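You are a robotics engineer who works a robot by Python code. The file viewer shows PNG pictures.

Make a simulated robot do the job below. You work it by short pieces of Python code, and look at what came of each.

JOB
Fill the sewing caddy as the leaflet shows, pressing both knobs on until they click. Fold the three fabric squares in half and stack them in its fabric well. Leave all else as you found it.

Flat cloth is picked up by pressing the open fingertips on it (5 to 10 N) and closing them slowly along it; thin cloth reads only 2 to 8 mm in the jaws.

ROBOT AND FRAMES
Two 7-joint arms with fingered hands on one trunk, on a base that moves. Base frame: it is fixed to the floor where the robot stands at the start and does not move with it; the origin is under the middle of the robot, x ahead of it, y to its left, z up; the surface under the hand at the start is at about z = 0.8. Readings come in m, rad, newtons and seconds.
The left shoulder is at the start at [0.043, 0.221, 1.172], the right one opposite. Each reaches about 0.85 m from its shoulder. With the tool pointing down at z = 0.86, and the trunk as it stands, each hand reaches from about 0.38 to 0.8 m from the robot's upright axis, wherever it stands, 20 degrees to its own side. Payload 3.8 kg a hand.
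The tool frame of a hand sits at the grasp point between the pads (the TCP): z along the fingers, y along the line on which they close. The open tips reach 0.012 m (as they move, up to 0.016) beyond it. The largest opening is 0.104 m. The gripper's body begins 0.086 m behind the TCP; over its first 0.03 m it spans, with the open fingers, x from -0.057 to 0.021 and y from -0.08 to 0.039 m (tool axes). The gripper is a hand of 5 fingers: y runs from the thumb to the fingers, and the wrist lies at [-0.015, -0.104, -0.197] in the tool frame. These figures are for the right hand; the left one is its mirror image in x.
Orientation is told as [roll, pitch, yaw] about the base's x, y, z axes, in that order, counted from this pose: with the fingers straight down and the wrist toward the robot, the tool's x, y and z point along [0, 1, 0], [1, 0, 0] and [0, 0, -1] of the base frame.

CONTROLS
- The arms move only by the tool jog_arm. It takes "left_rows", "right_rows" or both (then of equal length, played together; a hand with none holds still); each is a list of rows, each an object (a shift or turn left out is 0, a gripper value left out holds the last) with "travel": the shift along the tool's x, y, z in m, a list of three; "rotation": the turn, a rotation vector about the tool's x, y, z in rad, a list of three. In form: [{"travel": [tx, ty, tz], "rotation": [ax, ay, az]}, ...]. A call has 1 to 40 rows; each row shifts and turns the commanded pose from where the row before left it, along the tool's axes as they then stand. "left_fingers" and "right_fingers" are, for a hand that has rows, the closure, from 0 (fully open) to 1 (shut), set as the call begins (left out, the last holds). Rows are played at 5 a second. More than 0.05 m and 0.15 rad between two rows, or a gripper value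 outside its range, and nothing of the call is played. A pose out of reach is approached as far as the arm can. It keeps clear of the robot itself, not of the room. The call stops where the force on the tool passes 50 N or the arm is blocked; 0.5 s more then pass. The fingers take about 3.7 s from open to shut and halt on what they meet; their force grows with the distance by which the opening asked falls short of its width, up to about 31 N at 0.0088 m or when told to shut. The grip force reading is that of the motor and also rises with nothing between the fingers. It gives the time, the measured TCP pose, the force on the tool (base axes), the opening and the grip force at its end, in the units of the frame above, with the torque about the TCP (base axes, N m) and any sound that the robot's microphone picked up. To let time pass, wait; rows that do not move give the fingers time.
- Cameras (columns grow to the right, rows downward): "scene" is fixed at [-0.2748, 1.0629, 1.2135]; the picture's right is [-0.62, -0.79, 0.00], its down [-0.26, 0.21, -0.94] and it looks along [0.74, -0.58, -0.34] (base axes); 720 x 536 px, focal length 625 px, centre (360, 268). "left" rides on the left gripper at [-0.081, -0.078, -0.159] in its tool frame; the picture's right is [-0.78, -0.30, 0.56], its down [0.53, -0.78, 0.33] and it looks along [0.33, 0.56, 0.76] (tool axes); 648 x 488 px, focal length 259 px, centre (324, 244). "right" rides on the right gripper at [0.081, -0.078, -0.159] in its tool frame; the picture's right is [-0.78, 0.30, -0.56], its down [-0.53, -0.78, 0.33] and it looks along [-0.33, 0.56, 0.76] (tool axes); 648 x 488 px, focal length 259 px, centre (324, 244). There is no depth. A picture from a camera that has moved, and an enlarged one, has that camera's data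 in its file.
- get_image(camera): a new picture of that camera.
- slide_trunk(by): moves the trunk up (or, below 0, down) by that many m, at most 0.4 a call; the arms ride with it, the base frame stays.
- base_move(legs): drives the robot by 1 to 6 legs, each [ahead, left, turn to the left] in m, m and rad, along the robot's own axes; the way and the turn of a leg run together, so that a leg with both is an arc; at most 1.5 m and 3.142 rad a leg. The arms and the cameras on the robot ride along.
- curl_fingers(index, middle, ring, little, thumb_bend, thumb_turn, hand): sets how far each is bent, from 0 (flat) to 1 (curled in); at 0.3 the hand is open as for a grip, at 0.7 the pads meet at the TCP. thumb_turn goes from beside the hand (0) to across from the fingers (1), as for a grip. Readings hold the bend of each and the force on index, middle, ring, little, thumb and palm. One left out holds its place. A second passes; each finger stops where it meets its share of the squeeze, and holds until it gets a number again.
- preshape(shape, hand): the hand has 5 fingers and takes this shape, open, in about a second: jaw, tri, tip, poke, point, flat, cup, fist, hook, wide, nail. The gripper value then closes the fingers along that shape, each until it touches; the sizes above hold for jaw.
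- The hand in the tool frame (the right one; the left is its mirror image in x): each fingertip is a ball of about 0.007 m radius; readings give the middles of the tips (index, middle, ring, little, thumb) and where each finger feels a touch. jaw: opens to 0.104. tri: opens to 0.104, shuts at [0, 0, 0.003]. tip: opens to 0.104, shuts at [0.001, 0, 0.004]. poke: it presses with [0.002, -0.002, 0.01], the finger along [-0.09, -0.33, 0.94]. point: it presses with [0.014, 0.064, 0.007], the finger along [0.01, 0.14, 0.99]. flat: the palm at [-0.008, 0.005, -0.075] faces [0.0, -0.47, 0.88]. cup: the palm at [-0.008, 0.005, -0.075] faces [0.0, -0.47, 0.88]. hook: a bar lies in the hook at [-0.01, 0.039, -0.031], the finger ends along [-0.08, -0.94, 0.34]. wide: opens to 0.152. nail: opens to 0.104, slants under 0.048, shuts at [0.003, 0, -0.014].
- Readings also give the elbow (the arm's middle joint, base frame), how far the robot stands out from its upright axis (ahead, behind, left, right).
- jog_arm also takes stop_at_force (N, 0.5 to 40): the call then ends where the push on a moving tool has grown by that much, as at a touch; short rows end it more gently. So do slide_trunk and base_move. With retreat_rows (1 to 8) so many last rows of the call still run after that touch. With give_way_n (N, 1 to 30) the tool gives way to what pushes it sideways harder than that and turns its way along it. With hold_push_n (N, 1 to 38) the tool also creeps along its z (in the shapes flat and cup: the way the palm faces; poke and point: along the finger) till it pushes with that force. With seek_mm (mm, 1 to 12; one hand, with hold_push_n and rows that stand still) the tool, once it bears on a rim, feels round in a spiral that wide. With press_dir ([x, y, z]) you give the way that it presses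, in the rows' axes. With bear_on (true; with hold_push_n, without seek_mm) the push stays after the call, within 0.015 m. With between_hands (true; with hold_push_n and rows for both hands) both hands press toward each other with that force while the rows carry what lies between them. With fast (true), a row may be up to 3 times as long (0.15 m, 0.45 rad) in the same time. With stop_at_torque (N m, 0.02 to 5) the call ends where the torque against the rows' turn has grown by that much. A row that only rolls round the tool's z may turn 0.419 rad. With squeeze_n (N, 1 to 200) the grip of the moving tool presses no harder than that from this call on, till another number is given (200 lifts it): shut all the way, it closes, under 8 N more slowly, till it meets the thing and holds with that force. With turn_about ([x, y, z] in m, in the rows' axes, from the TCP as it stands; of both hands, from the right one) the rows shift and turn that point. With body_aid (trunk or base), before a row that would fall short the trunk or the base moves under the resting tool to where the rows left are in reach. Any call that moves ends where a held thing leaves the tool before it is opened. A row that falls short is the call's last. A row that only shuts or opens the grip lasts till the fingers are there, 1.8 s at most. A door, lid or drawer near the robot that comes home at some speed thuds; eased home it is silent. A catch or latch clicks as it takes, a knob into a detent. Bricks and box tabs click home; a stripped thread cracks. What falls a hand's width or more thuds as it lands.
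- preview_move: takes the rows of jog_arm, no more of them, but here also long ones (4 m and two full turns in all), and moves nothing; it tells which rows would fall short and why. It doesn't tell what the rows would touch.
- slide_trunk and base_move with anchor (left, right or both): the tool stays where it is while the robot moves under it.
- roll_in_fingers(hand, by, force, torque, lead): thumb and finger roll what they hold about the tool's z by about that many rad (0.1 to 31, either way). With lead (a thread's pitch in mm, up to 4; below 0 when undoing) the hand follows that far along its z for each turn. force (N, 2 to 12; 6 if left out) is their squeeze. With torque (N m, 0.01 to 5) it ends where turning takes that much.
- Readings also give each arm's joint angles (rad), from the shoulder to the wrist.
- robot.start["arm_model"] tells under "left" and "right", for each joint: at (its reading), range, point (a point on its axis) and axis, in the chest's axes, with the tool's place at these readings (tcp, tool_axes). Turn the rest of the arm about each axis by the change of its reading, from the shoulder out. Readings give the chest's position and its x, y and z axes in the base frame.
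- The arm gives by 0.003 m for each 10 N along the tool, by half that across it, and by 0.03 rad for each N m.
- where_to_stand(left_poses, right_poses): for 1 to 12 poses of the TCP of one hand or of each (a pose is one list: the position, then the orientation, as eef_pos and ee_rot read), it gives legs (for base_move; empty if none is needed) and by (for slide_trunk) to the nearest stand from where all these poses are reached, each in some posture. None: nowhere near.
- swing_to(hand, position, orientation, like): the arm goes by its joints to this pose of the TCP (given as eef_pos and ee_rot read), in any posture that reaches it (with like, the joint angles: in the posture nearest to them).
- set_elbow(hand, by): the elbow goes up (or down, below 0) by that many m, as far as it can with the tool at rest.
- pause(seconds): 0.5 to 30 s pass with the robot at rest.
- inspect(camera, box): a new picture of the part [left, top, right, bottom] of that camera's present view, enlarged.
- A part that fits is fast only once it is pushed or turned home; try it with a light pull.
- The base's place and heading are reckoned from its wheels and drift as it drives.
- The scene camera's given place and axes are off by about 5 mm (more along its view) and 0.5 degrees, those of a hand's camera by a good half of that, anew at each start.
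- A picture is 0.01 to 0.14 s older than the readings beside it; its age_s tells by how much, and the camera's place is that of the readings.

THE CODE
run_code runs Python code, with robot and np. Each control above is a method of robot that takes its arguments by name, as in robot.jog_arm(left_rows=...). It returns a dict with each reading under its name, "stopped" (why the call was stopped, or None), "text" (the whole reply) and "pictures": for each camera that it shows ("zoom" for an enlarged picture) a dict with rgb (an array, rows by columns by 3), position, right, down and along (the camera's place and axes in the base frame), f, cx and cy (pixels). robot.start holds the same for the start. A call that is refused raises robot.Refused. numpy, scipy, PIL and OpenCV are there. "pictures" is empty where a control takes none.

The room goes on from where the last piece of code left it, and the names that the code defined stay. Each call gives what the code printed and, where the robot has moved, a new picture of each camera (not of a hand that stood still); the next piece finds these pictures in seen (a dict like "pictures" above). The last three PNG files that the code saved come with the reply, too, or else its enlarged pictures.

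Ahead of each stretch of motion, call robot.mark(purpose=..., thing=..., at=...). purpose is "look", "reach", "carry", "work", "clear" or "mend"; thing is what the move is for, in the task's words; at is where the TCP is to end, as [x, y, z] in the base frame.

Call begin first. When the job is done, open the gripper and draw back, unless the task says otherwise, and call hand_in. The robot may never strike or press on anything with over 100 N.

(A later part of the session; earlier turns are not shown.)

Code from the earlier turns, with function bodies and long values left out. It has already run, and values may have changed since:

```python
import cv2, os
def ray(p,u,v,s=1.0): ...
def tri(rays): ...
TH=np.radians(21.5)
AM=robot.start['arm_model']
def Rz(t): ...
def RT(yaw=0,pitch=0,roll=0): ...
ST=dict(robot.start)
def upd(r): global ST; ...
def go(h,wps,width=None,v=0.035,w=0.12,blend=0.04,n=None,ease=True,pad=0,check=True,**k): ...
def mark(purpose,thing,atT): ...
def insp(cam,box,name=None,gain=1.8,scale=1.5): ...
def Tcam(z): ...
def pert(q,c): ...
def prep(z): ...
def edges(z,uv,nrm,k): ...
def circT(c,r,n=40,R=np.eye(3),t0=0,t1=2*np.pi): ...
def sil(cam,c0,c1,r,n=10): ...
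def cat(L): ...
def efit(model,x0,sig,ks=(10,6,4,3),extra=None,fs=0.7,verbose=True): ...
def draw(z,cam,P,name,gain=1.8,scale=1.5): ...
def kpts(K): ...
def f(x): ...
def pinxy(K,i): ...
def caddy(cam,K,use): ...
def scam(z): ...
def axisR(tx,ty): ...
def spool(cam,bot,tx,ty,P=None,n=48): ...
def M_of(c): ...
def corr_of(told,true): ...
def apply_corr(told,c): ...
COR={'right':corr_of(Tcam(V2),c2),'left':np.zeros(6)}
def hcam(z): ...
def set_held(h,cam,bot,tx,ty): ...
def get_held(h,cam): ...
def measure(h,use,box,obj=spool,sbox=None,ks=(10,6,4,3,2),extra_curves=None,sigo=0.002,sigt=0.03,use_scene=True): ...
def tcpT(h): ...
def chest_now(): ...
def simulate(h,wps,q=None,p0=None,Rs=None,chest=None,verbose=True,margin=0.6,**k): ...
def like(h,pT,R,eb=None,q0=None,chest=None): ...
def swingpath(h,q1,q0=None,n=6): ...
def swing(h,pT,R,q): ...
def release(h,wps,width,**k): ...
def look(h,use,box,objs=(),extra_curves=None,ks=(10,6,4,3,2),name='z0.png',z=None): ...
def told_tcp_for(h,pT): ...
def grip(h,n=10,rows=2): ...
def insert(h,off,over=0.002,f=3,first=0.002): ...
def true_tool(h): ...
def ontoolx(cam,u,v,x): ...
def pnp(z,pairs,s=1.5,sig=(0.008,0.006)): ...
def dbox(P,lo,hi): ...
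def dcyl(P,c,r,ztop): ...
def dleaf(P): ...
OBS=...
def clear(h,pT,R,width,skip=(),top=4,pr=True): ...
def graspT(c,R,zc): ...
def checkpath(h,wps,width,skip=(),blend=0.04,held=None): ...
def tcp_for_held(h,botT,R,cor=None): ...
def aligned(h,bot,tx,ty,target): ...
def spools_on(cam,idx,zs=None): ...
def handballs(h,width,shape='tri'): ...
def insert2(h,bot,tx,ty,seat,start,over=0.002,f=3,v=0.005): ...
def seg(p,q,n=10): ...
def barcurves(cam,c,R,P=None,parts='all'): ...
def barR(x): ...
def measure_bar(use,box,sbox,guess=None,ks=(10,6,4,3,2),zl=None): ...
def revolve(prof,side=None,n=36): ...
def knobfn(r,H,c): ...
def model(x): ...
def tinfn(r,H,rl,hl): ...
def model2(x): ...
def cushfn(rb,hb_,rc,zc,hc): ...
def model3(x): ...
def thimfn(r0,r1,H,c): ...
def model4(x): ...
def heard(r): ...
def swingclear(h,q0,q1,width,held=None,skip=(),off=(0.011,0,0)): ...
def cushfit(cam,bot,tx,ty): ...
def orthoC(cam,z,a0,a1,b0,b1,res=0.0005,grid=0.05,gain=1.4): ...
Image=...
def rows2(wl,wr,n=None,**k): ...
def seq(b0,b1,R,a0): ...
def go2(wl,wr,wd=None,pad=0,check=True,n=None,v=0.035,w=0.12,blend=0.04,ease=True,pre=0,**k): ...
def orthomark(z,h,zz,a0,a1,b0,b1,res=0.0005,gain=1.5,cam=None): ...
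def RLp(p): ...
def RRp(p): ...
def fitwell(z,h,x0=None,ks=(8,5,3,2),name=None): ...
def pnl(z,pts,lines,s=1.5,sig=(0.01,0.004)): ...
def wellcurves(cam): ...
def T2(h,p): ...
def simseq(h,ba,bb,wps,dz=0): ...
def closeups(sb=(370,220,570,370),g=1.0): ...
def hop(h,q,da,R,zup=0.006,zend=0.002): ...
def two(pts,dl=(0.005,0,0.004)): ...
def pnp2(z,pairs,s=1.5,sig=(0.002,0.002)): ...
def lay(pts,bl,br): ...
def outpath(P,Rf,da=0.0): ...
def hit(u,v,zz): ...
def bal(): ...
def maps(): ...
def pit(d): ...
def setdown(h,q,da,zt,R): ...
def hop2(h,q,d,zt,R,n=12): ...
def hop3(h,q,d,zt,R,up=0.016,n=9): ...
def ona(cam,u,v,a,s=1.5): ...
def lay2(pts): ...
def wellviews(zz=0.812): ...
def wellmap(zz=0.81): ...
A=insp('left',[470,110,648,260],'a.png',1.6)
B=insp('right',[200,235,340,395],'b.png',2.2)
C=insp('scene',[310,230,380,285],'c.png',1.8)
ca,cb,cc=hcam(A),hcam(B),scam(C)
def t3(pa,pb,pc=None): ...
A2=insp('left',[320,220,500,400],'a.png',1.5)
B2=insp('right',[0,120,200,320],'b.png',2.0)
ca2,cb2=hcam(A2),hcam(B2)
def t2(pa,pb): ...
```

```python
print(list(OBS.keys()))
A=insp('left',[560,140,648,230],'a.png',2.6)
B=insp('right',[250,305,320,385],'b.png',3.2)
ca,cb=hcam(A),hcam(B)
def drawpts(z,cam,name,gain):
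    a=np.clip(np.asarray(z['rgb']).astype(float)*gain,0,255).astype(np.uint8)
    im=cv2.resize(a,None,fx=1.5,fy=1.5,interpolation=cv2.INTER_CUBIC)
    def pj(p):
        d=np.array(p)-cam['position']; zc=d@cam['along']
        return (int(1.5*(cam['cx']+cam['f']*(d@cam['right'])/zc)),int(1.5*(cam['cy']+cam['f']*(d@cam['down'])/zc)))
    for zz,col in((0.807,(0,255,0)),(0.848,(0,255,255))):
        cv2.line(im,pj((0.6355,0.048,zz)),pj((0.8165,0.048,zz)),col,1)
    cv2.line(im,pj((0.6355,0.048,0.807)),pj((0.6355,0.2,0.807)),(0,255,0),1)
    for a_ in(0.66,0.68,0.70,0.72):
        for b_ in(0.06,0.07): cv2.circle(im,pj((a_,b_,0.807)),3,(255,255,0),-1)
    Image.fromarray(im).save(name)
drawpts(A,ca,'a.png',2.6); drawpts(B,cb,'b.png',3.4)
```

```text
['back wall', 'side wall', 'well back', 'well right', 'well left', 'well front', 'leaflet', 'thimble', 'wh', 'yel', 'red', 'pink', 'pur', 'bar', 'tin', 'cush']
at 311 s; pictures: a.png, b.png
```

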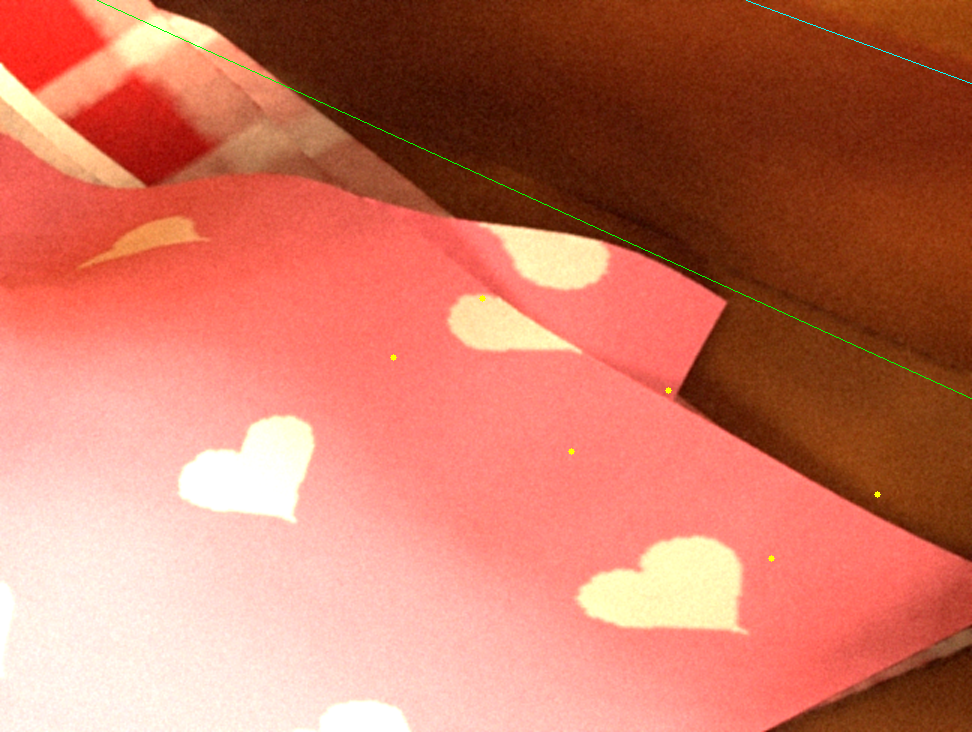

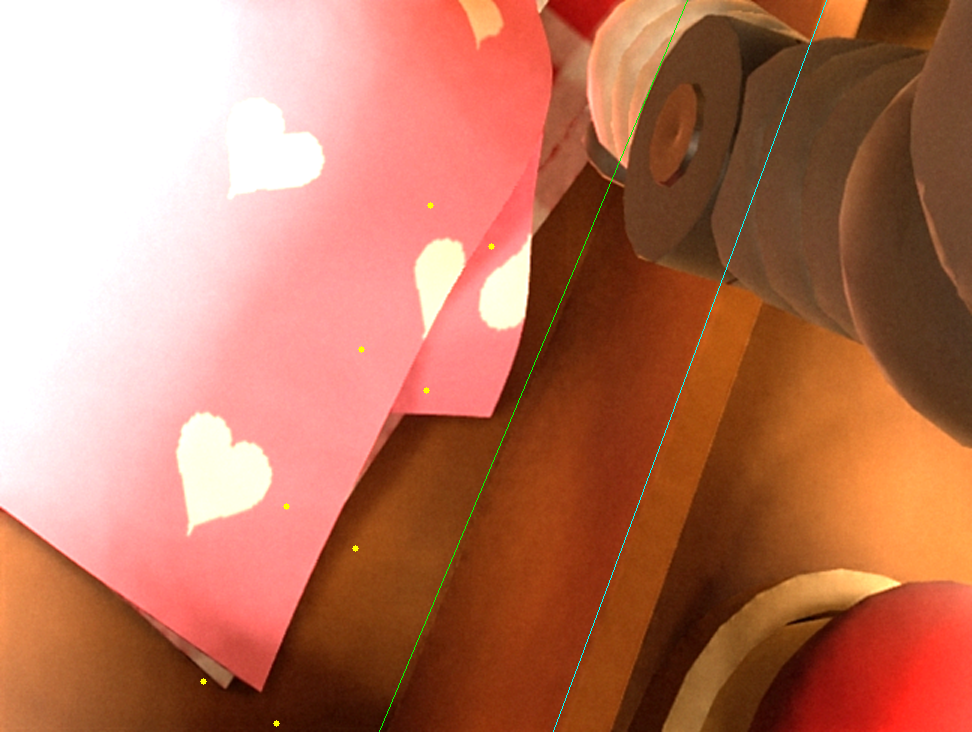

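```python
def tipballs(h,width,xi=0.004):
    yt=width/2+0.007; df=yt-0.016; dt=yt-0.0205
    idx=[((0.0117,0.031,-0.082),0.0085),((0.004+xi*0.9,0.037+0.55*df,-0.033),0.0085),((xi*1.2,0.0285+0.85*df,-0.009),0.008),((xi,yt,0.0036),0.007)]
    ch=[[((0,-0.026-0.2*dt,-0.076),0.019),((0,-0.039-0.45*dt,-0.051),0.0105),((0,-0.0276-0.8*dt,-0.016),0.009),((0,-yt,0.0036),0.0075),((0,-yt-0.005,0.008),0.003)],
        [((-0.011,0.033,-0.082),0.0085),((-0.009,0.022,-0.030),0.0085),((-0.009,-0.003,-0.044),0.0075)],
        [((-0.031,0.03,-0.085),0.0085),((-0.026,0.02,-0.036),0.008),((-0.025,-0.003,-0.048),0.0075)],
        [((-0.049,0.025,-0.09),0.0085),((-0.043,0.018,-0.046),0.008),((-0.037,-0.003,-0.055),0.0075)]]
    for x in (0.0,-0.036): ch.append([((x,0.012,-0.098),0.021),((x,-0.04,-0.12),0.024)])
    ch.append([((-0.015,-0.06,-0.14),0.04),((-0.015,-0.104,-0.197),0.048)])
    def ex(chs):
        P=[];Rr=[]
        for c in chs:
            for (p,r),(q,s) in zip(c[:-1],c[1:]):
                for t in np.linspace(0,1,6): P.append(np.array(p)*(1-t)+np.array(q)*t); Rr.append(r*(1-t)+s*t)
        P=np.array(P)
        if h=='left': P[:,0]*=-1
        return P,np.array(Rr)
    return ex([idx]),ex(ch)
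def evalpose(h,yaw,pitch,roll,width,b=0.058):
    (Pi,ri),(Po,ro)=tipballs(h,width); R=Rz(-TH)@RT(yaw,pitch,roll); tip=Pi[-1]
    bi=bo=(9,''); 
    for a in(0.708,0.685,0.662):
        p=np.array([a,b,0.815])-R@tip
        for k,f in OBS.items():
            di=float((f(p+Pi@R.T)-ri).min()); do=float((f(p+Po@R.T)-ro).min())
            bi=min(bi,(round(di,4),k)); bo=min(bo,(round(do,4),k))
        Q=p+Po@R.T; bo=min(bo,(round(float((Q[:,2]-ro).min()-0.7924),4),'table'))
        m=(Q[:,0]>0.6355)&(Q[:,1]>0.06)
        if m.any(): bo=min(bo,(round(float((Q[m,2]-ro[m]).min()-0.825),4),'stack'))
    return bi,bo,p.round(3)
print('tool z lean for roll +10',(Rz(-TH)@RT(0,0,10))[:,2].round(3))
for yaw in(0,10,20):
  for pitch in(0,-5):
    for roll in(-8,-14,-20):
        print('R',yaw,pitch,roll,evalpose('right',yaw,pitch,roll,0.104))
for yaw in(-6,-20):
  for pitch in(0,-5):
    for roll in(-8,-14,8,14):
        print('L',yaw,pitch,roll,evalpose('left',yaw,pitch,roll,0.104))
print(AM['right']['range'])
```

```text
tool z lean for roll +10 [ 0.     0.174 -0.985]
R 0 0 -8 ((0.003, 'well right'), (-0.0057, 'well right'), array([0.603, 0.055, 0.819]))
R 0 0 -14 ((0.003, 'well right'), (-0.0032, 'well front'), array([0.603, 0.055, 0.819]))
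R 0 0 -20 ((0.003, 'well right'), (-0.0031, 'well front'), array([0.603, 0.055, 0.82 ]))
R 0 -5 -8 ((0.003, 'well right'), (-0.0032, 'well front'), array([0.604, 0.055, 0.824]))
R 0 -5 -14 ((0.003, 'well right'), (-0.0025, 'well front'), array([0.604, 0.055, 0.825]))
R 0 -5 -20 ((0.003, 'well right'), (-0.0023, 'well front'), array([0.604, 0.055, 0.825]))
R 10 0 -8 ((0.003, 'well right'), (-0.0064, 'well right'), array([0.604, 0.044, 0.819]))
R 10 0 -14 ((0.003, 'well right'), (-0.0058, 'well right'), array([0.604, 0.045, 0.819]))
R 10 0 -20 ((0.003, 'well right'), (-0.0043, 'well right'), array([0.604, 0.045, 0.82 ]))
R 10 -5 -8 ((0.003, 'well right'), (-0.0033, 'well front'), array([0.605, 0.044, 0.824]))
R 10 -5 -14 ((0.003, 'well right'), (-0.0027, 'well front'), array([0.605, 0.045, 0.825]))
R 10 -5 -20 ((0.003, 'well right'), (-0.0024, 'well front'), array([0.605, 0.045, 0.825]))
R 20 0 -8 ((0.003, 'well right'), (-0.0037, 'well front'), array([0.608, 0.035, 0.819]))
R 20 0 -14 ((0.003, 'well right'), (-0.0056, 'well right'), array([0.608, 0.035, 0.819]))
R 20 0 -20 ((0.003, 'well right'), (-0.0055, 'well right'), array([0.607, 0.035, 0.82 ]))
R 20 -5 -8 ((0.003, 'well right'), (-0.0024, 'well front'), array([0.608, 0.035, 0.824]))
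R 20 -5 -14 ((0.003, 'well right'), (-0.0027, 'well front'), array([0.608, 0.035, 0.825]))
R 20 -5 -20 ((0.003, 'well right'), (-0.0024, 'well front'), array([0.608, 0.036, 0.825]))
L -6 0 -8 ((0.0023, 'well right'), (-0.006, 'well front'), array([0.604, 0.069, 0.818]))
L -6 0 -14 ((0.003, 'well right'), (-0.0064, 'well front'), array([0.604, 0.069, 0.818]))
L -6 0 8 ((-0.0061, 'well right'), (-0.0045, 'well front'), array([0.604, 0.068, 0.819]))
L -6 0 14 ((-0.0084, 'well right'), (-0.0038, 'well front'), array([0.604, 0.067, 0.819]))
L -6 -5 -8 ((0.0022, 'well right'), (-0.0069, 'well front'), array([0.604, 0.069, 0.823]))
L -6 -5 -14 ((0.003, 'well right'), (-0.0085, 'well front'), array([0.604, 0.069, 0.823]))
L -6 -5 8 ((-0.0063, 'well right'), (-0.0033, 'well front'), array([0.604, 0.068, 0.824]))
L -6 -5 14 ((-0.0084, 'well right'), (-0.0026, 'well front'), array([0.604, 0.067, 0.825]))
L -20 0 -8 ((0.0008, 'well right'), (-0.0085, 'well front'), array([0.608, 0.082, 0.818]))
L -20 0 -14 ((0.0021, 'well right'), (-0.0085, 'well front'), array([0.608, 0.083, 0.818]))
L -20 0 8 ((-0.0063, 'well right'), (-0.0064, 'well front'), array([0.608, 0.081, 0.819]))
L -20 0 14 ((-0.0084, 'well right'), (-0.0057, 'well front'), array([0.608, 0.081, 0.819]))
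L -20 -5 -8 ((0.0005, 'well right'), (-0.0069, 'well front'), array([0.609, 0.082, 0.823]))
L -20 -5 -14 ((0.0017, 'well right'), (-0.0071, 'well front'), array([0.609, 0.082, 0.823]))
L -20 -5 8 ((-0.0072, 'well right'), (-0.0033, 'well front'), array([0.608, 0.081, 0.824]))
L -20 -5 14 ((-0.0084, 'well right'), (-0.0027, 'well front'), array([0.608, 0.081, 0.825]))
[[-1.15192, 2.96706], [-0.40143, 2.56563], [-2.56563, 2.56563], [0.03491, 2.51327], [-2.86234, 2.86234], [-2.00713, 2.00713], [-3.00197, 3.00197]]
at 311 s; pictures: none, as the robot has not moved
```

```python
def digits(yi=0.042,yth=0.06,xi=0.008):
    df=yi-0.016; dt=yth-0.0205
    idx=[((0.0117,0.031,-0.082),0.0085),((0.0105,0.037+0.55*df,-0.033),0.0085),((xi*1.1,0.0285+0.85*df,-0.009),0.008),((xi,yi,0.0036),0.007)]
    ch=[[((0,-0.026-0.2*dt,-0.076),0.019),((0,-0.039-0.45*dt,-0.051),0.0105),((0,-0.0276-0.8*dt,-0.016),0.009),((0,-yth,0.0036),0.0075),((0,-yth-0.005,0.008),0.003)],
        [((-0.011,0.033,-0.082),0.0085),((-0.009,0.022,-0.031),0.0085),((-0.009,-0.003,-0.045),0.0075)],
        [((-0.031,0.03,-0.085),0.0085),((-0.026,0.02,-0.036),0.008),((-0.025,-0.003,-0.048),0.0075)],
        [((-0.049,0.025,-0.09),0.0085),((-0.043,0.018,-0.046),0.008),((-0.037,-0.003,-0.055),0.0075)]]
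    for x in (0.0,-0.036): ch.append([((x,0.012,-0.098),0.021),((x,-0.04,-0.12),0.024)])
    ch.append([((-0.015,-0.06,-0.14),0.04),((-0.015,-0.104,-0.197),0.048)])
    ch.append([((0.05,-0.08,-0.165),0.025),((0.085,-0.085,-0.17),0.028)])
    def ex(chs):
        P=[];Rr=[]
        for c in chs:
            for (p,r),(q,s) in zip(c[:-1],c[1:]):
                for t in np.linspace(0,1,6): P.append(np.array(p)*(1-t)+np.array(q)*t); Rr.append(r*(1-t)+s*t)
        return np.array(P),np.array(Rr)
    return ex([idx]),ex(ch)
def evalp(yaw,pitch,roll,yi,b=0.057,aa=(0.705,0.688,0.670),yth=0.06):
    (Pi,ri),(Po,ro)=digits(yi,yth); R=Rz(-TH)@RT(yaw,pitch,roll); tip=Pi[-1]; bi=bo=(9,''); ed=9
    for a in aa:
        p=np.array([a,b,0.8155])-R@tip
        for k,f in OBS.items():
            bi=min(bi,(round(float((f(p+Pi@R.T)-ri).min()),4),k)); bo=min(bo,(round(float((f(p+Po@R.T)-ro).min()),4),k))
        Q=p+Po@R.T; bo=min(bo,(round(float((Q[:,2]-ro).min()-0.7924),4),'table'))
        Q=p+Pi@R.T; ed=min(ed,float((np.hypot(Q[:,1]-0.067,Q[:,2]-0.818)-ri).min()))
    return bi,bo,round(ed,4)
for yi in(0.035,0.042):
 for yaw in(-5,-15,-25):
  for pitch in(0,-6):
    for roll in(-12,-18,-24):
        print(yi,yaw,pitch,roll,evalp(yaw,pitch,roll,yi))
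```

```text
0.035 -5 0 -12 ((0.002, 'well right'), (-0.0036, 'well right'), 0.0019)
0.035 -5 0 -18 ((0.002, 'well right'), (-0.0012, 'well right'), 0.0014)
0.035 -5 0 -24 ((0.002, 'well right'), (0.0021, 'well right'), 0.0006)
0.035 -5 -6 -12 ((0.002, 'well right'), (-0.0025, 'well right'), 0.0018)
0.035 -5 -6 -18 ((0.002, 'well right'), (-0.0004, 'well right'), 0.0011)
0.035 -5 -6 -24 ((0.002, 'well right'), (0.0025, 'well right'), 0.0003)
0.035 -15 0 -12 ((0.0018, 'well right'), (-0.0026, 'well right'), 0.0026)
0.035 -15 0 -18 ((0.002, 'well right'), (0.0006, 'well right'), 0.0021)
0.035 -15 0 -24 ((0.002, 'well right'), (0.0034, 'well front'), 0.0015)
0.035 -15 -6 -12 ((0.0015, 'well right'), (-0.0021, 'well right'), 0.0026)
0.035 -15 -6 -18 ((0.002, 'well right'), (0.0006, 'well right'), 0.0021)
0.035 -15 -6 -24 ((0.002, 'well right'), (0.0025, 'well front'), 0.0014)
0.035 -25 0 -12 ((0.0, 'well right'), (-0.0008, 'well right'), 0.003)
0.035 -25 0 -18 ((0.0011, 'well right'), (-0.0015, 'well front'), 0.0028)
0.035 -25 0 -24 ((0.002, 'well right'), (-0.0031, 'well front'), 0.0023)
0.035 -25 -6 -12 ((-0.0005, 'well right'), (-0.0011, 'well right'), 0.0031)
0.035 -25 -6 -18 ((0.0006, 'well right'), (-0.0015, 'well front'), 0.0029)
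0.035 -25 -6 -24 ((0.0018, 'well right'), (-0.0025, 'well front'), 0.0024)
0.042 -5 0 -12 ((0.002, 'well right'), (-0.0034, 'well right'), 0.0019)
0.042 -5 0 -18 ((0.002, 'well right'), (-0.0008, 'well right'), 0.0013)
0.042 -5 0 -24 ((0.002, 'well right'), (0.0026, 'well right'), 0.0005)
0.042 -5 -6 -12 ((0.002, 'well right'), (-0.0017, 'well right'), 0.0018)
0.042 -5 -6 -18 ((0.002, 'well right'), (0.0005, 'well right'), 0.0011)
0.042 -5 -6 -24 ((0.002, 'well right'), (0.0034, 'well right'), 0.0003)
0.042 -15 0 -12 ((0.002, 'well right'), (-0.0015, 'well right'), 0.0025)
0.042 -15 0 -18 ((0.002, 'well right'), (0.002, 'well right'), 0.002)
0.042 -15 0 -24 ((0.002, 'well right'), (0.0044, 'well front'), 0.0014)
0.042 -15 -6 -12 ((0.0017, 'well right'), (-0.0006, 'well right'), 0.0025)
0.042 -15 -6 -18 ((0.002, 'well right'), (0.0024, 'well right'), 0.002)
0.042 -15 -6 -24 ((0.002, 'well right'), (0.0056, 'well right'), 0.0013)
0.042 -25 0 -12 ((0.0004, 'well right'), (0.0017, 'well right'), 0.0029)
0.042 -25 0 -18 ((0.0016, 'well right'), (0.0043, 'well front'), 0.0026)
0.042 -25 0 -24 ((0.002, 'well right'), (0.0031, 'well front'), 0.0021)
0.042 -25 -6 -12 ((-0.0001, 'well right'), (0.0014, 'well right'), 0.003)
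0.042 -25 -6 -18 ((0.0011, 'well right'), (0.0043, 'well front'), 0.0027)
0.042 -25 -6 -24 ((0.002, 'well right'), (0.0031, 'well front'), 0.0023)
at 311 s; pictures: none, as the robot has not moved
```

```python
RD=RT(-17,-3,-24); RDT=Rz(-TH)@RD
print(evalp(-17,-3,-24,0.043))
tip=np.array([0.008,0.043,0.0036])
def tcp_for_tip(pt): return np.array(pt)-RDT@tip
def told_for(h,pT,R):
    c=COR[h]; off=(Rz(-TH)@R)@np.array([0.081 if h=='right' else -0.081,-0.078,-0.159])
    return tuple(np.asarray(pT)-(c[:3]-np.cross(c[3:],off)))
up=told_for('right',tcp_for_tip((0.705,0.064,0.862)),RD)
dn=told_for('right',tcp_for_tip((0.705,0.057,0.8155)),RD)
en=told_for('right',tcp_for_tip((0.670,0.057,0.8155)),RD)
print(up,dn,en)
wr=[((0.672,0.075,0.90),RT(-14,-2,-20)),(up,RD)]
simulate('right',wr+[(dn,RD),(en,RD)])
wl=[((0.60,0.36,0.965),RT(-15,8))]
simulate('left',wl)
checkpath('left',wl,0.104)
L,Rr_=rows2(wl,wr+[(dn,RD),(en,RD)],v=0.03,w=0.1,blend=0.01)
print(robot.preview_move(left_rows=L,right_rows=Rr_)['text'])
```

```text
((0.002, 'well right'), (0.0064, 'well right'), 0.0015)
(np.float64(0.6579384474476632), np.float64(0.06252360707466958), np.float64(0.8689448262127519)) (np.float64(0.6579384474476632), np.float64(0.05552360707466958), np.float64(0.822444826212752)) (np.float64(0.6229384474476632), np.float64(0.05552360707466958), np.float64(0.822444826212752))
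sim q [ 1.48  0.61 -1.76  1.64  0.71 -1.55  1.33] elbow [ 0.379 -0.115  1.114] b range -0.148 -0.1 zmin 1.049 err 0.0001
sim q [ 1.21  0.92 -1.14  2.12  0.75 -1.24  0.91] elbow [0.31  0.687 1.092] b range 0.587 0.687 zmin 1.076 err 0.0001
path clearance [('well front', 0.0683, [0.688, 0.285, 0.94]), ('leaflet', 0.0703, [0.644, 0.323, 0.952]), ('well left', 0.0818, [0.679, 0.293, 0.942]), ('well back', 0.1059, [0.688, 0.285, 0.94])]
every row is in reach
left fingertips at the last pose, as now bent (base frame): [[0.445, 0.548, 0.964], [0.443, 0.566, 0.964], [0.41, 0.578, 1.019], [0.406, 0.59, 1.026], [0.409, 0.553, 0.96]]
right fingertips at the last pose, as now bent (base frame): [[0.574, 0.286, 0.816], [0.576, 0.272, 0.822], [0.555, 0.279, 0.884], [0.555, 0.272, 0.895], [0.54, 0.277, 0.822]]
at 311 s; pictures: scene
```

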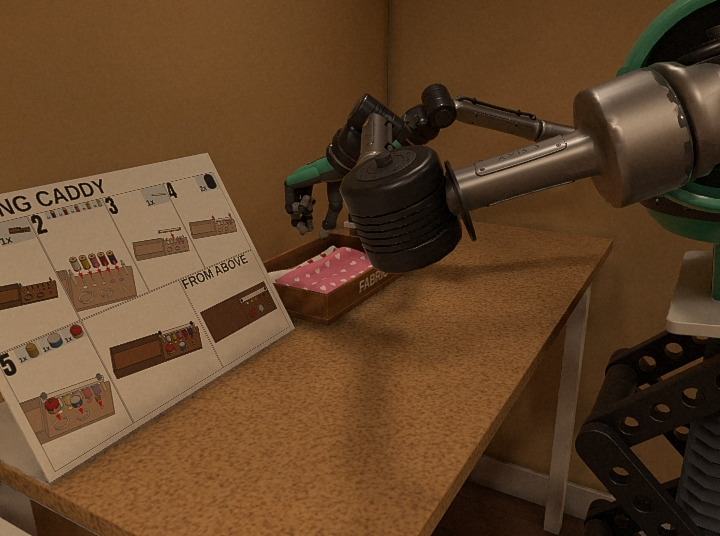

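```python
mark('mend','lower right corner of the pink fabric square',dn)
r=upd(robot.curl_fingers(hand='right',index=0.43,middle=0.97,ring=0.97,little=0.97,thumb_bend=0.3))
print(ST['right_fingertips'],ST['right_bend'])
tip=np.array(ST['right_fingertips'][0])
up=told_for('right',tcp_for_tip((0.705,0.064,0.862)),RD)
wr=[((0.672,0.075,0.90),RT(-14,-2,-20)),(up,RD)]
wl=[((0.61,0.345,0.965),RT(-15,8))]
r=go2(wl,wr,v=0.022,w=0.09,blend=0.02,left_fingers=0.0)
def tipT():
    p,R=true_tool('right'); return p+R@np.array(ST['right_fingertips'][0])
print(tipT(),ST['right_fingertips'])
B=insp('right',[220,150,420,350],'b.png',2.6)
```

```text
[[0.0058, 0.0408, 0.0032], [-0.0101, -0.012, -0.0149], [-0.0235, -0.0135, -0.0567], [-0.035, -0.0119, -0.0633], [-0.0056, -0.0587, 0.0005]] [0.44, 0.8, 0.97, 0.97, 0.33, 1.0]
left t 314.5 T [0.61   0.3455 0.9648] rpy [  0.1  -7.8 -15.1] w 0.098 grip 0.3 F [ 0.1 -0.2  0. ] ff [0.0, 0.0, 0.0, 0.1, 0.0, 0.0] elbow [0.323 0.673 1.09 ] q [ 1.23  0.85 -1.15  2.07  0.74 -1.25  0.9 ] stopped: None
right t 314.5 T [0.6598 0.0639 0.8678] rpy [-24.    3.3 -17.4] w 0.0863 grip 0.1 F [0.1 0.2 0.3] ff [0.0, 0.1, 0.1, 0.0, 0.0, 0.0] elbow [ 0.365 -0.085  1.04 ] q [ 1.13  0.49 -1.14  1.52  0.37 -1.75  0.94] stopped: None
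[]
[0.705  0.0637 0.8612] [[0.0061, 0.0417, 0.0039], [-0.0087, -0.0145, -0.0477], [-0.0235, -0.0135, -0.0567], [-0.035, -0.0119, -0.0633], [-0.0056, -0.0587, 0.0005]]
at 315 s; pictures: scene, right, left, b.png
```

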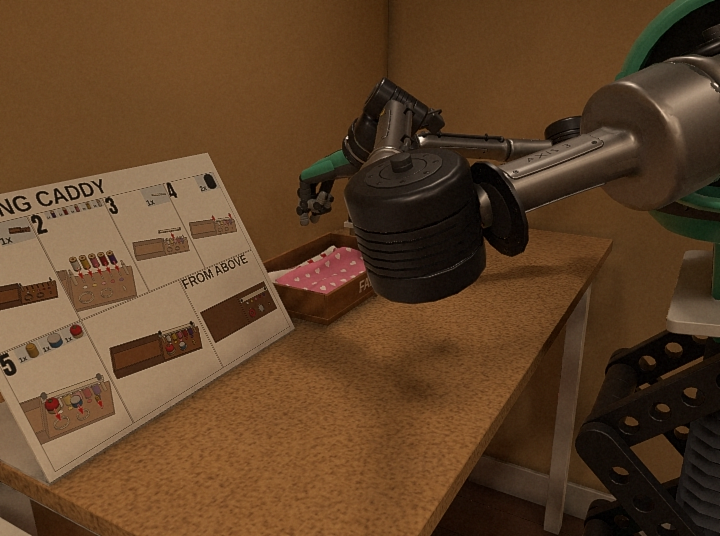

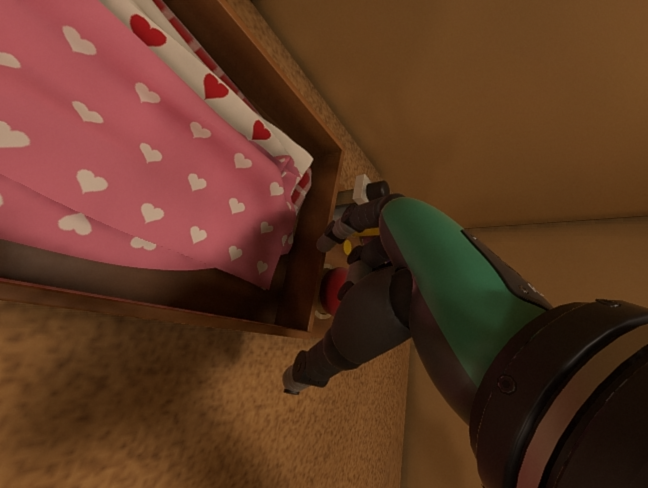

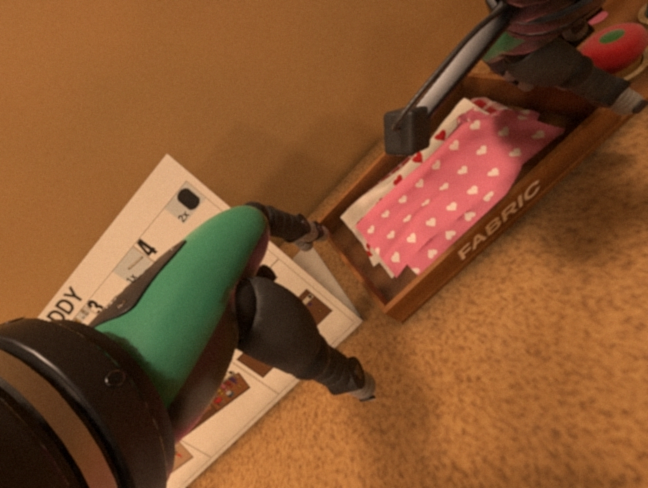

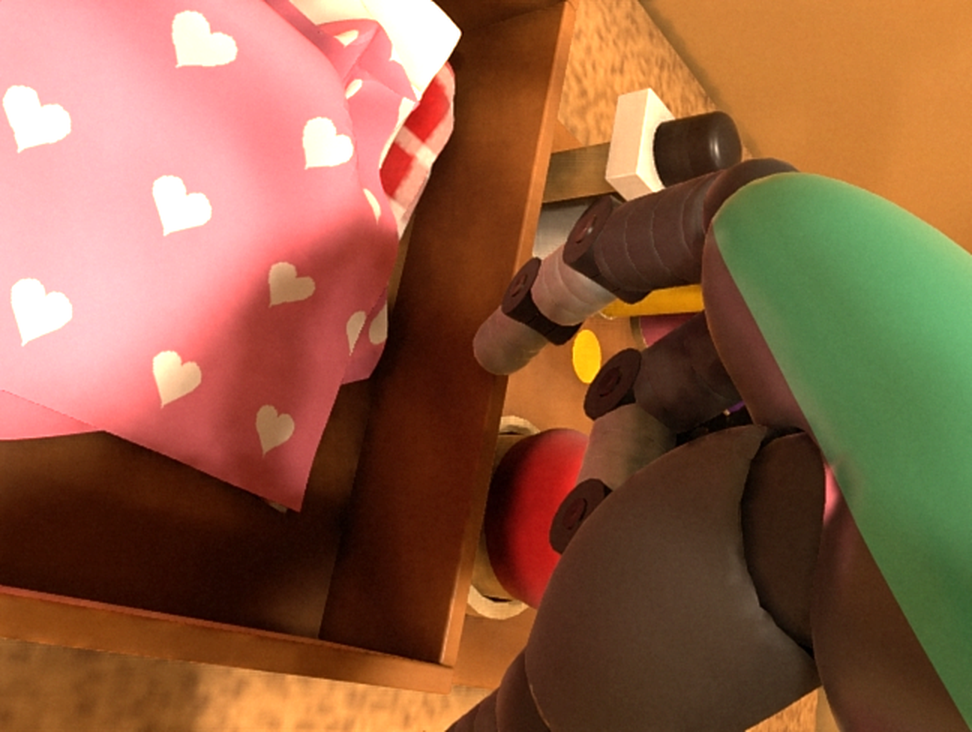

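```python
Bn=B; cbn=hcam(Bn); p,R=true_tool('right')
def onx(u,v,x):
    o,d=ray(cbn,u,v,1.5); o2=R.T@(o-p); d2=R.T@d; return (o2+d2*(x-o2[0])/d2[0]).round(4)
print('middle PIP',onx(612,382,-0.002),'DIP',onx(572,516,-0.001))
print('index PIP',onx(586,232,0.016),'DIP',onx(518,288,0.0145),'tip',onx(499,347,0.006))
def onb(u,v,b):
    o,d=ray(cbn,u,v,1.5); return (o+d*(b-o[1])/d[1]).round(4)
def onzz(u,v,z):
    o,d=ray(cbn,u,v,1.5); return (o+d*(z-o[2])/d[2]).round(4)
print('rim inner corner',onzz(443,664,0.848),onzz(497,375,0.848),onzz(566,5,0.848))
print('floor corner',onzz(319,636,0.807),onzz(350,480,0.807))
print('bottom corner',tri([ray(cbn,369,377,1.5),ray(cb,491,417,1.5),ray(ca,727,301,1.5)]))
print('top corner',tri([ray(cbn,301,512,1.5),ray(cb,261,692,1.5)]))
print('junction',tri([ray(cbn,341,384,1.5),ray(cb,393,413,1.5),ray(ca,675,400,1.5)]))
print('top half heart tip',tri([ray(cbn,351,352,1.5),ray(cb,425,337,1.5),ray(ca,582,352,1.5)]))
print('bottom half heart lobe',tri([ray(cbn,378,342,1.5),ray(cb,503,329,1.5),ray(ca,607,268,1.5)]))
print('top row1 heart tip',tri([ray(cbn,264,455,1.5),ray(cb,189,535,1.5),ray(ca,747,632,1.5)]))
a=np.clip(np.asarray(Bn['rgb']).astype(float)*2.6,0,255).astype(np.uint8); im=cv2.resize(a,None,fx=1.5,fy=1.5,interpolation=cv2.INTER_CUBIC)
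def pj(q,cam=cbn):
    d=np.array(q)-cam['position']; zc=d@cam['along']
    return (int(1.5*(cam['cx']+cam['f']*(d@cam['right'])/zc)),int(1.5*(cam['cy']+cam['f']*(d@cam['down'])/zc))),1.5*cam['f']/zc
for zz,col in((0.807,(0,255,0)),(0.848,(0,255,255))):
    cv2.line(im,pj((0.6355,0.048,zz))[0],pj((0.8165,0.048,zz))[0],col,1); cv2.line(im,pj((0.6355,0.048,zz))[0],pj((0.6355,0.16,zz))[0],col,1)
c_,s_=pj(tipT()); cv2.circle(im,c_,int(0.007*s_),(255,255,0),1)
c_,s_=pj((0.705,0.057,0.8155)); cv2.circle(im,c_,int(0.007*s_),(255,255,0),1); cv2.circle(im,pj((0.705,0.057,0.8085))[0],2,(255,255,0),-1)
Image.fromarray(im).save('b.png')
```

```text
middle PIP [-0.002   0.0206 -0.0354] DIP [-0.001  -0.0094 -0.0366]
index PIP [ 0.016   0.0439 -0.0399] DIP [ 0.0145  0.043  -0.015 ] tip [0.006  0.04   0.0027]
rim inner corner [0.6331 0.0442 0.848 ] [0.7041 0.045  0.848 ] [0.8185 0.0463 0.848 ]
floor corner [0.6338 0.0449 0.807 ] [0.6743 0.047  0.807 ]
bottom corner (array([0.7021, 0.0514, 0.8096]), array([0.0001, 0.0014, 0.0014]))
top corner (array([0.6615, 0.0645, 0.8104]), array([0.0004, 0.0004]))
junction (array([0.6946, 0.0651, 0.8142]), array([0.0006, 0.0017, 0.0012]))
top half heart tip (array([0.7032, 0.0663, 0.8164]), array([0.0003, 0.0015, 0.0013]))
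bottom half heart lobe (array([0.7096, 0.0571, 0.8157]), array([0.0003, 0.0015, 0.0013]))
top row1 heart tip (array([0.6722, 0.0801, 0.8109]), array([0.0005, 0.0013, 0.0017]))
at 315 s; pictures: b.png
```

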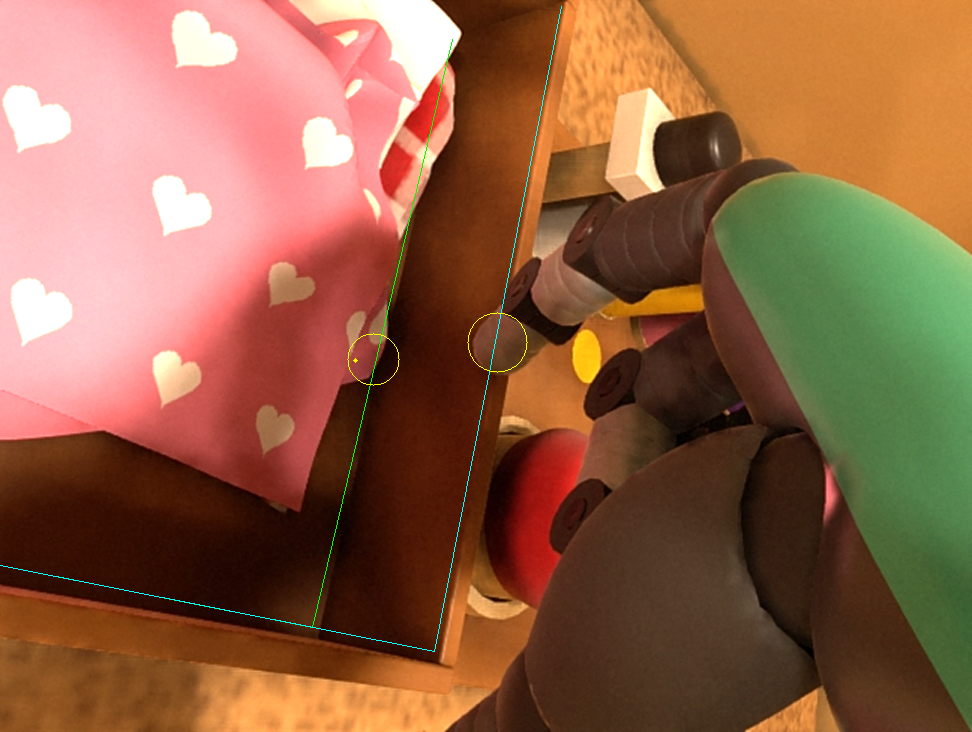

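```python
tip=np.array(ST['right_fingertips'][0])
w1=told_for('right',tcp_for_tip((0.709,0.0565,0.830)),RD)
w2=told_for('right',tcp_for_tip((0.709,0.0565,0.8105)),RD)
mark('mend','lower right corner of the pink fabric square',w2)
r=go('right',[(w1,RD),(w2,RD)],v=0.005,blend=0.008,stop_at_force=2.5)
print(tipT(),ST['right_fingertips'][0]); print([l for l in r['text'].split('\n') if 'touch' in l or 'stop' in l])
B=insp('right',[230,170,400,330],'b.png',3.0)
A=insp('left',[480,70,600,170],'a.png',2.6)
```

```text
right t 316.7 T [0.663  0.0596 0.8395] rpy [-23.9   2.8 -16.4] w 0.0878 grip 2.4 F [ 0.6  4.3 -0.8] ff [4.3, 0.0, 0.0, 0.0, 0.0, 0.1] elbow [ 0.361 -0.087  1.033] q [ 1.1   0.5  -1.18  1.49  0.35 -1.67  0.96] stopped: stopped in row 8 (right hand): the force on the tool changed by as much as was asked; the commanded pose now lies on the row's line, as far along as the tool got
[0.7093 0.0596 0.833 ] [0.006, 0.0427, 0.0042]
['right_touch: [[0.0015, 0.0467, 0.0106], -, -, -, -]', "stopped in row 8 (right hand): the force on the tool changed by as much as was asked; the commanded pose now lies on the row's line, as far along as the tool got"]
at 317 s; pictures: scene, right, b.png, a.png
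```

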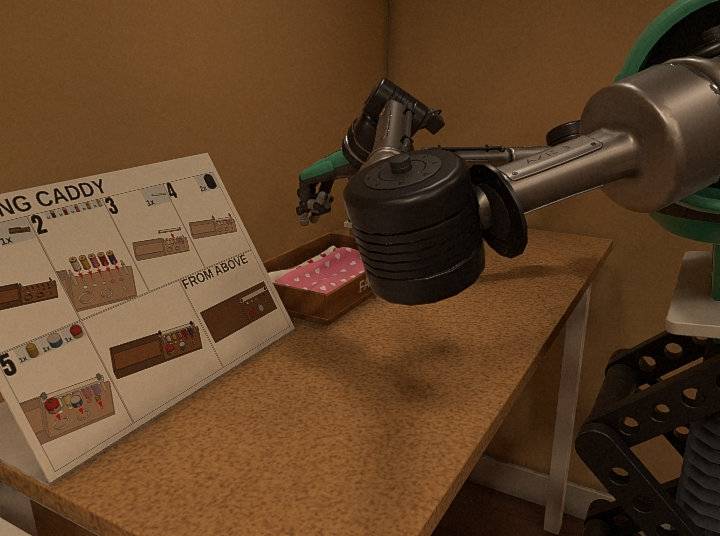

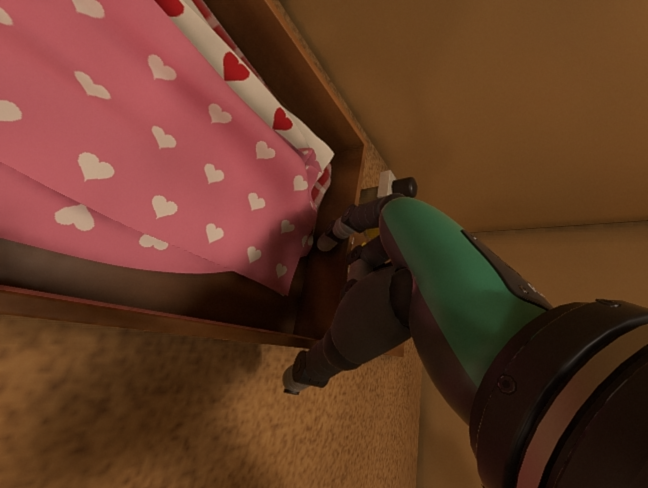

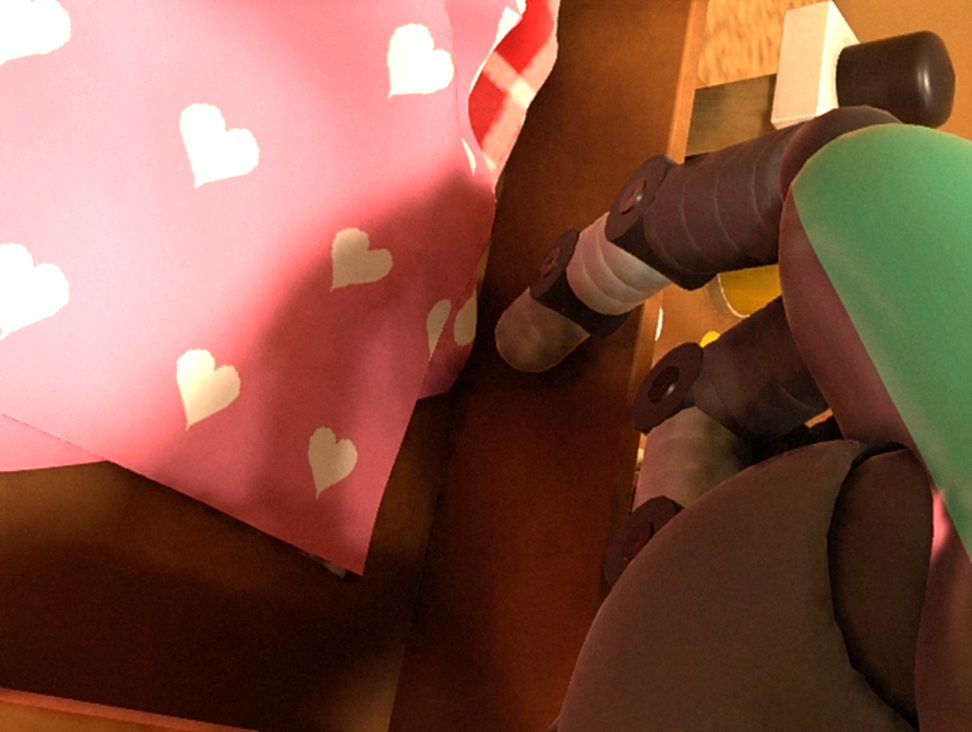

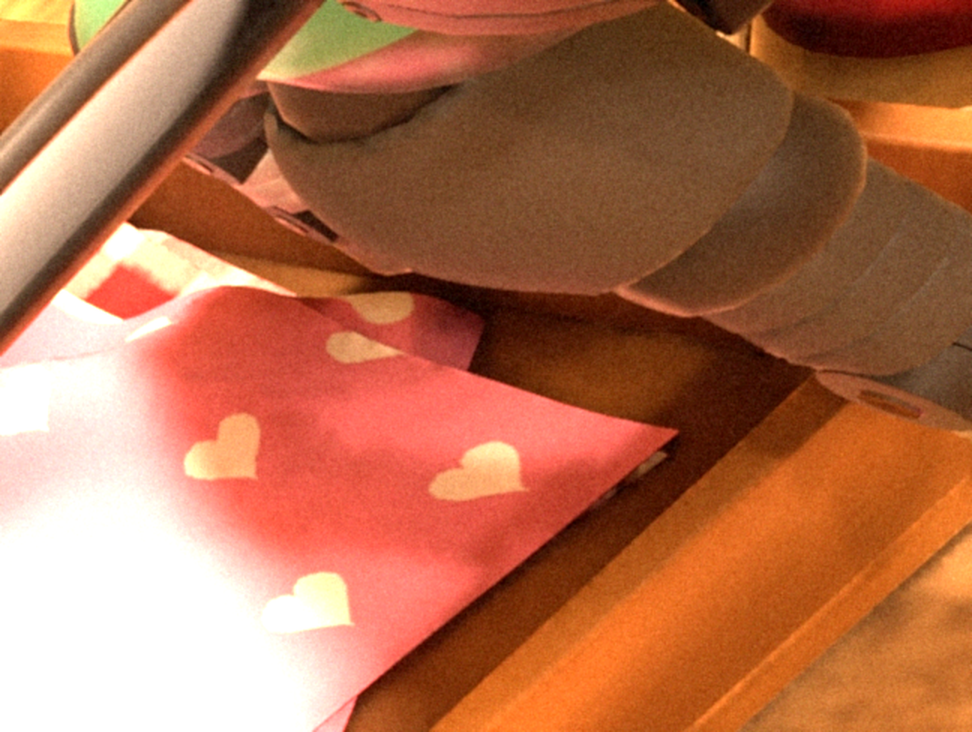

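```python
B1=B; cb1=hcam(B1); p,R=true_tool('right')
print('touch point',(p+R@np.array([0.0015,0.0467,0.0106])).round(4))
print('top corner',tri([ray(cbn,301,512,1.5),ray(cb1,362,575,1.5)]))
print('bottom corner',tri([ray(cbn,369,377,1.5),ray(cb1,449,391,1.5)]))
print('junction',tri([ray(cbn,341,384,1.5),ray(cb1,416,401,1.5)]))
print('top half heart tip',tri([ray(cbn,351,352,1.5),ray(cb1,430,360,1.5)]))
print('row1 tip',tri([ray(cbn,264,455,1.5),ray(cb1,318,498,1.5)]))
print('row2 tip',tri([ray(cbn,271,306,1.5),ray(cb1,332,292,1.5)]))
F=insp('right',[180,110,420,380],'a.png',3.2); cf=hcam(F)
a=np.clip(np.asarray(F['rgb']).astype(float)*3.2,0,255).astype(np.uint8); im=cv2.resize(a,None,fx=1.5,fy=1.5,interpolation=cv2.INTER_CUBIC)
for zz,col in((0.807,(0,255,0)),(0.848,(0,255,255))):
    cv2.line(im,pj((0.6355,0.048,zz),cf)[0],pj((0.8165,0.048,zz),cf)[0],col,1); cv2.line(im,pj((0.6355,0.048,zz),cf)[0],pj((0.6355,0.14,zz),cf)[0],col,1); cv2.line(im,pj((0.8165,0.048,zz),cf)[0],pj((0.8165,0.14,zz),cf)[0],col,1)
Image.fromarray(im).save('b.png')
print(cf['position'], p)
```

```text
touch point [0.711  0.0521 0.8288]
top corner (array([0.6617, 0.0634, 0.8095]), array([0.0002, 0.0002]))
bottom corner (array([0.7013, 0.053 , 0.8113]), array([0.0003, 0.0003]))
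junction (array([0.6948, 0.0652, 0.8145]), array([0.0004, 0.0004]))
top half heart tip (array([0.7029, 0.0663, 0.8165]), array([0.0006, 0.0006]))
row1 tip (array([0.6709, 0.0831, 0.8141]), array([0.0004, 0.0004]))
row2 tip (array([0.7027, 0.097 , 0.8199]), array([0.0004, 0.0004]))
[0.6349 0.2226 0.9628] [0.6676 0.0679 0.8413]
at 317 s; pictures: a.png, b.png
```

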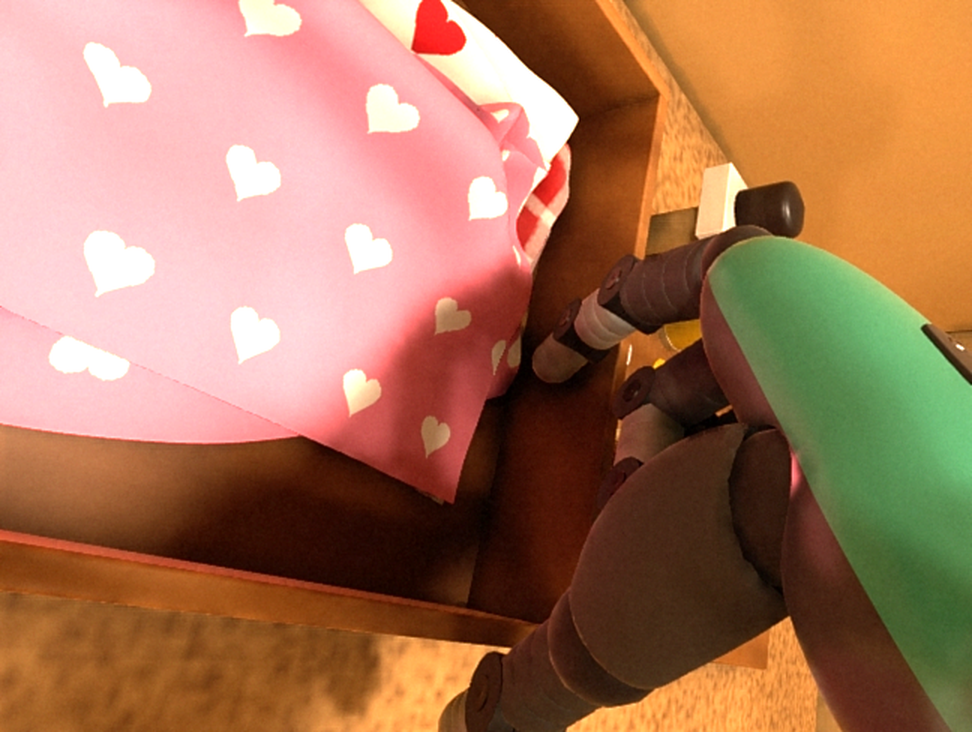

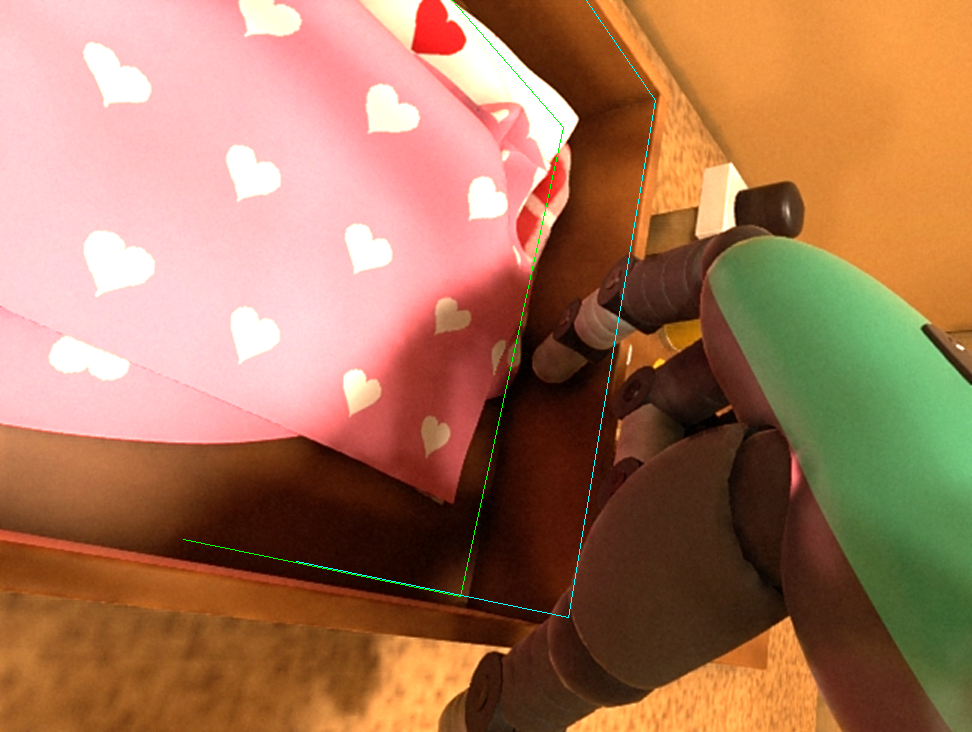

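```python
tip=np.array([0.0061,0.0417,0.0039])
w1=told_for('right',tcp_for_tip((0.7088,0.0625,0.8305)),RD)
w2=told_for('right',tcp_for_tip((0.7085,0.0625,0.8245)),RD)
r=go('right',[(w1,RD),(w2,RD)],v=0.004,blend=0.002,n=3)
print(tipT(),ST['right_fingertips'][0]); print([l for l in r['text'].split('\n') if 'touch' in l or 'stop' in l])
B=insp('right',[275,205,365,295],'b.png',4.5)
A=insp('left',[490,80,580,160],'a.png',3.0)
```

```text
right t 317.8 T [0.6633 0.0591 0.8317] rpy [-23.9   2.8 -17.3] w 0.0866 grip 0.1 F [-0.1  0.9 -0.1] ff [0.7, 0.0, 0.0, 0.0, 0.0, 0.0] elbow [ 0.36  -0.084  1.03 ] q [ 1.09  0.49 -1.18  1.46  0.34 -1.67  0.98] stopped: None
[0.7092 0.059  0.8239] [0.0069, 0.0423, 0.0053]
['right_touch: [[0.0021, 0.0452, 0.0128], -, -, -, -]']
at 318 s; pictures: scene, right, b.png, a.png
```

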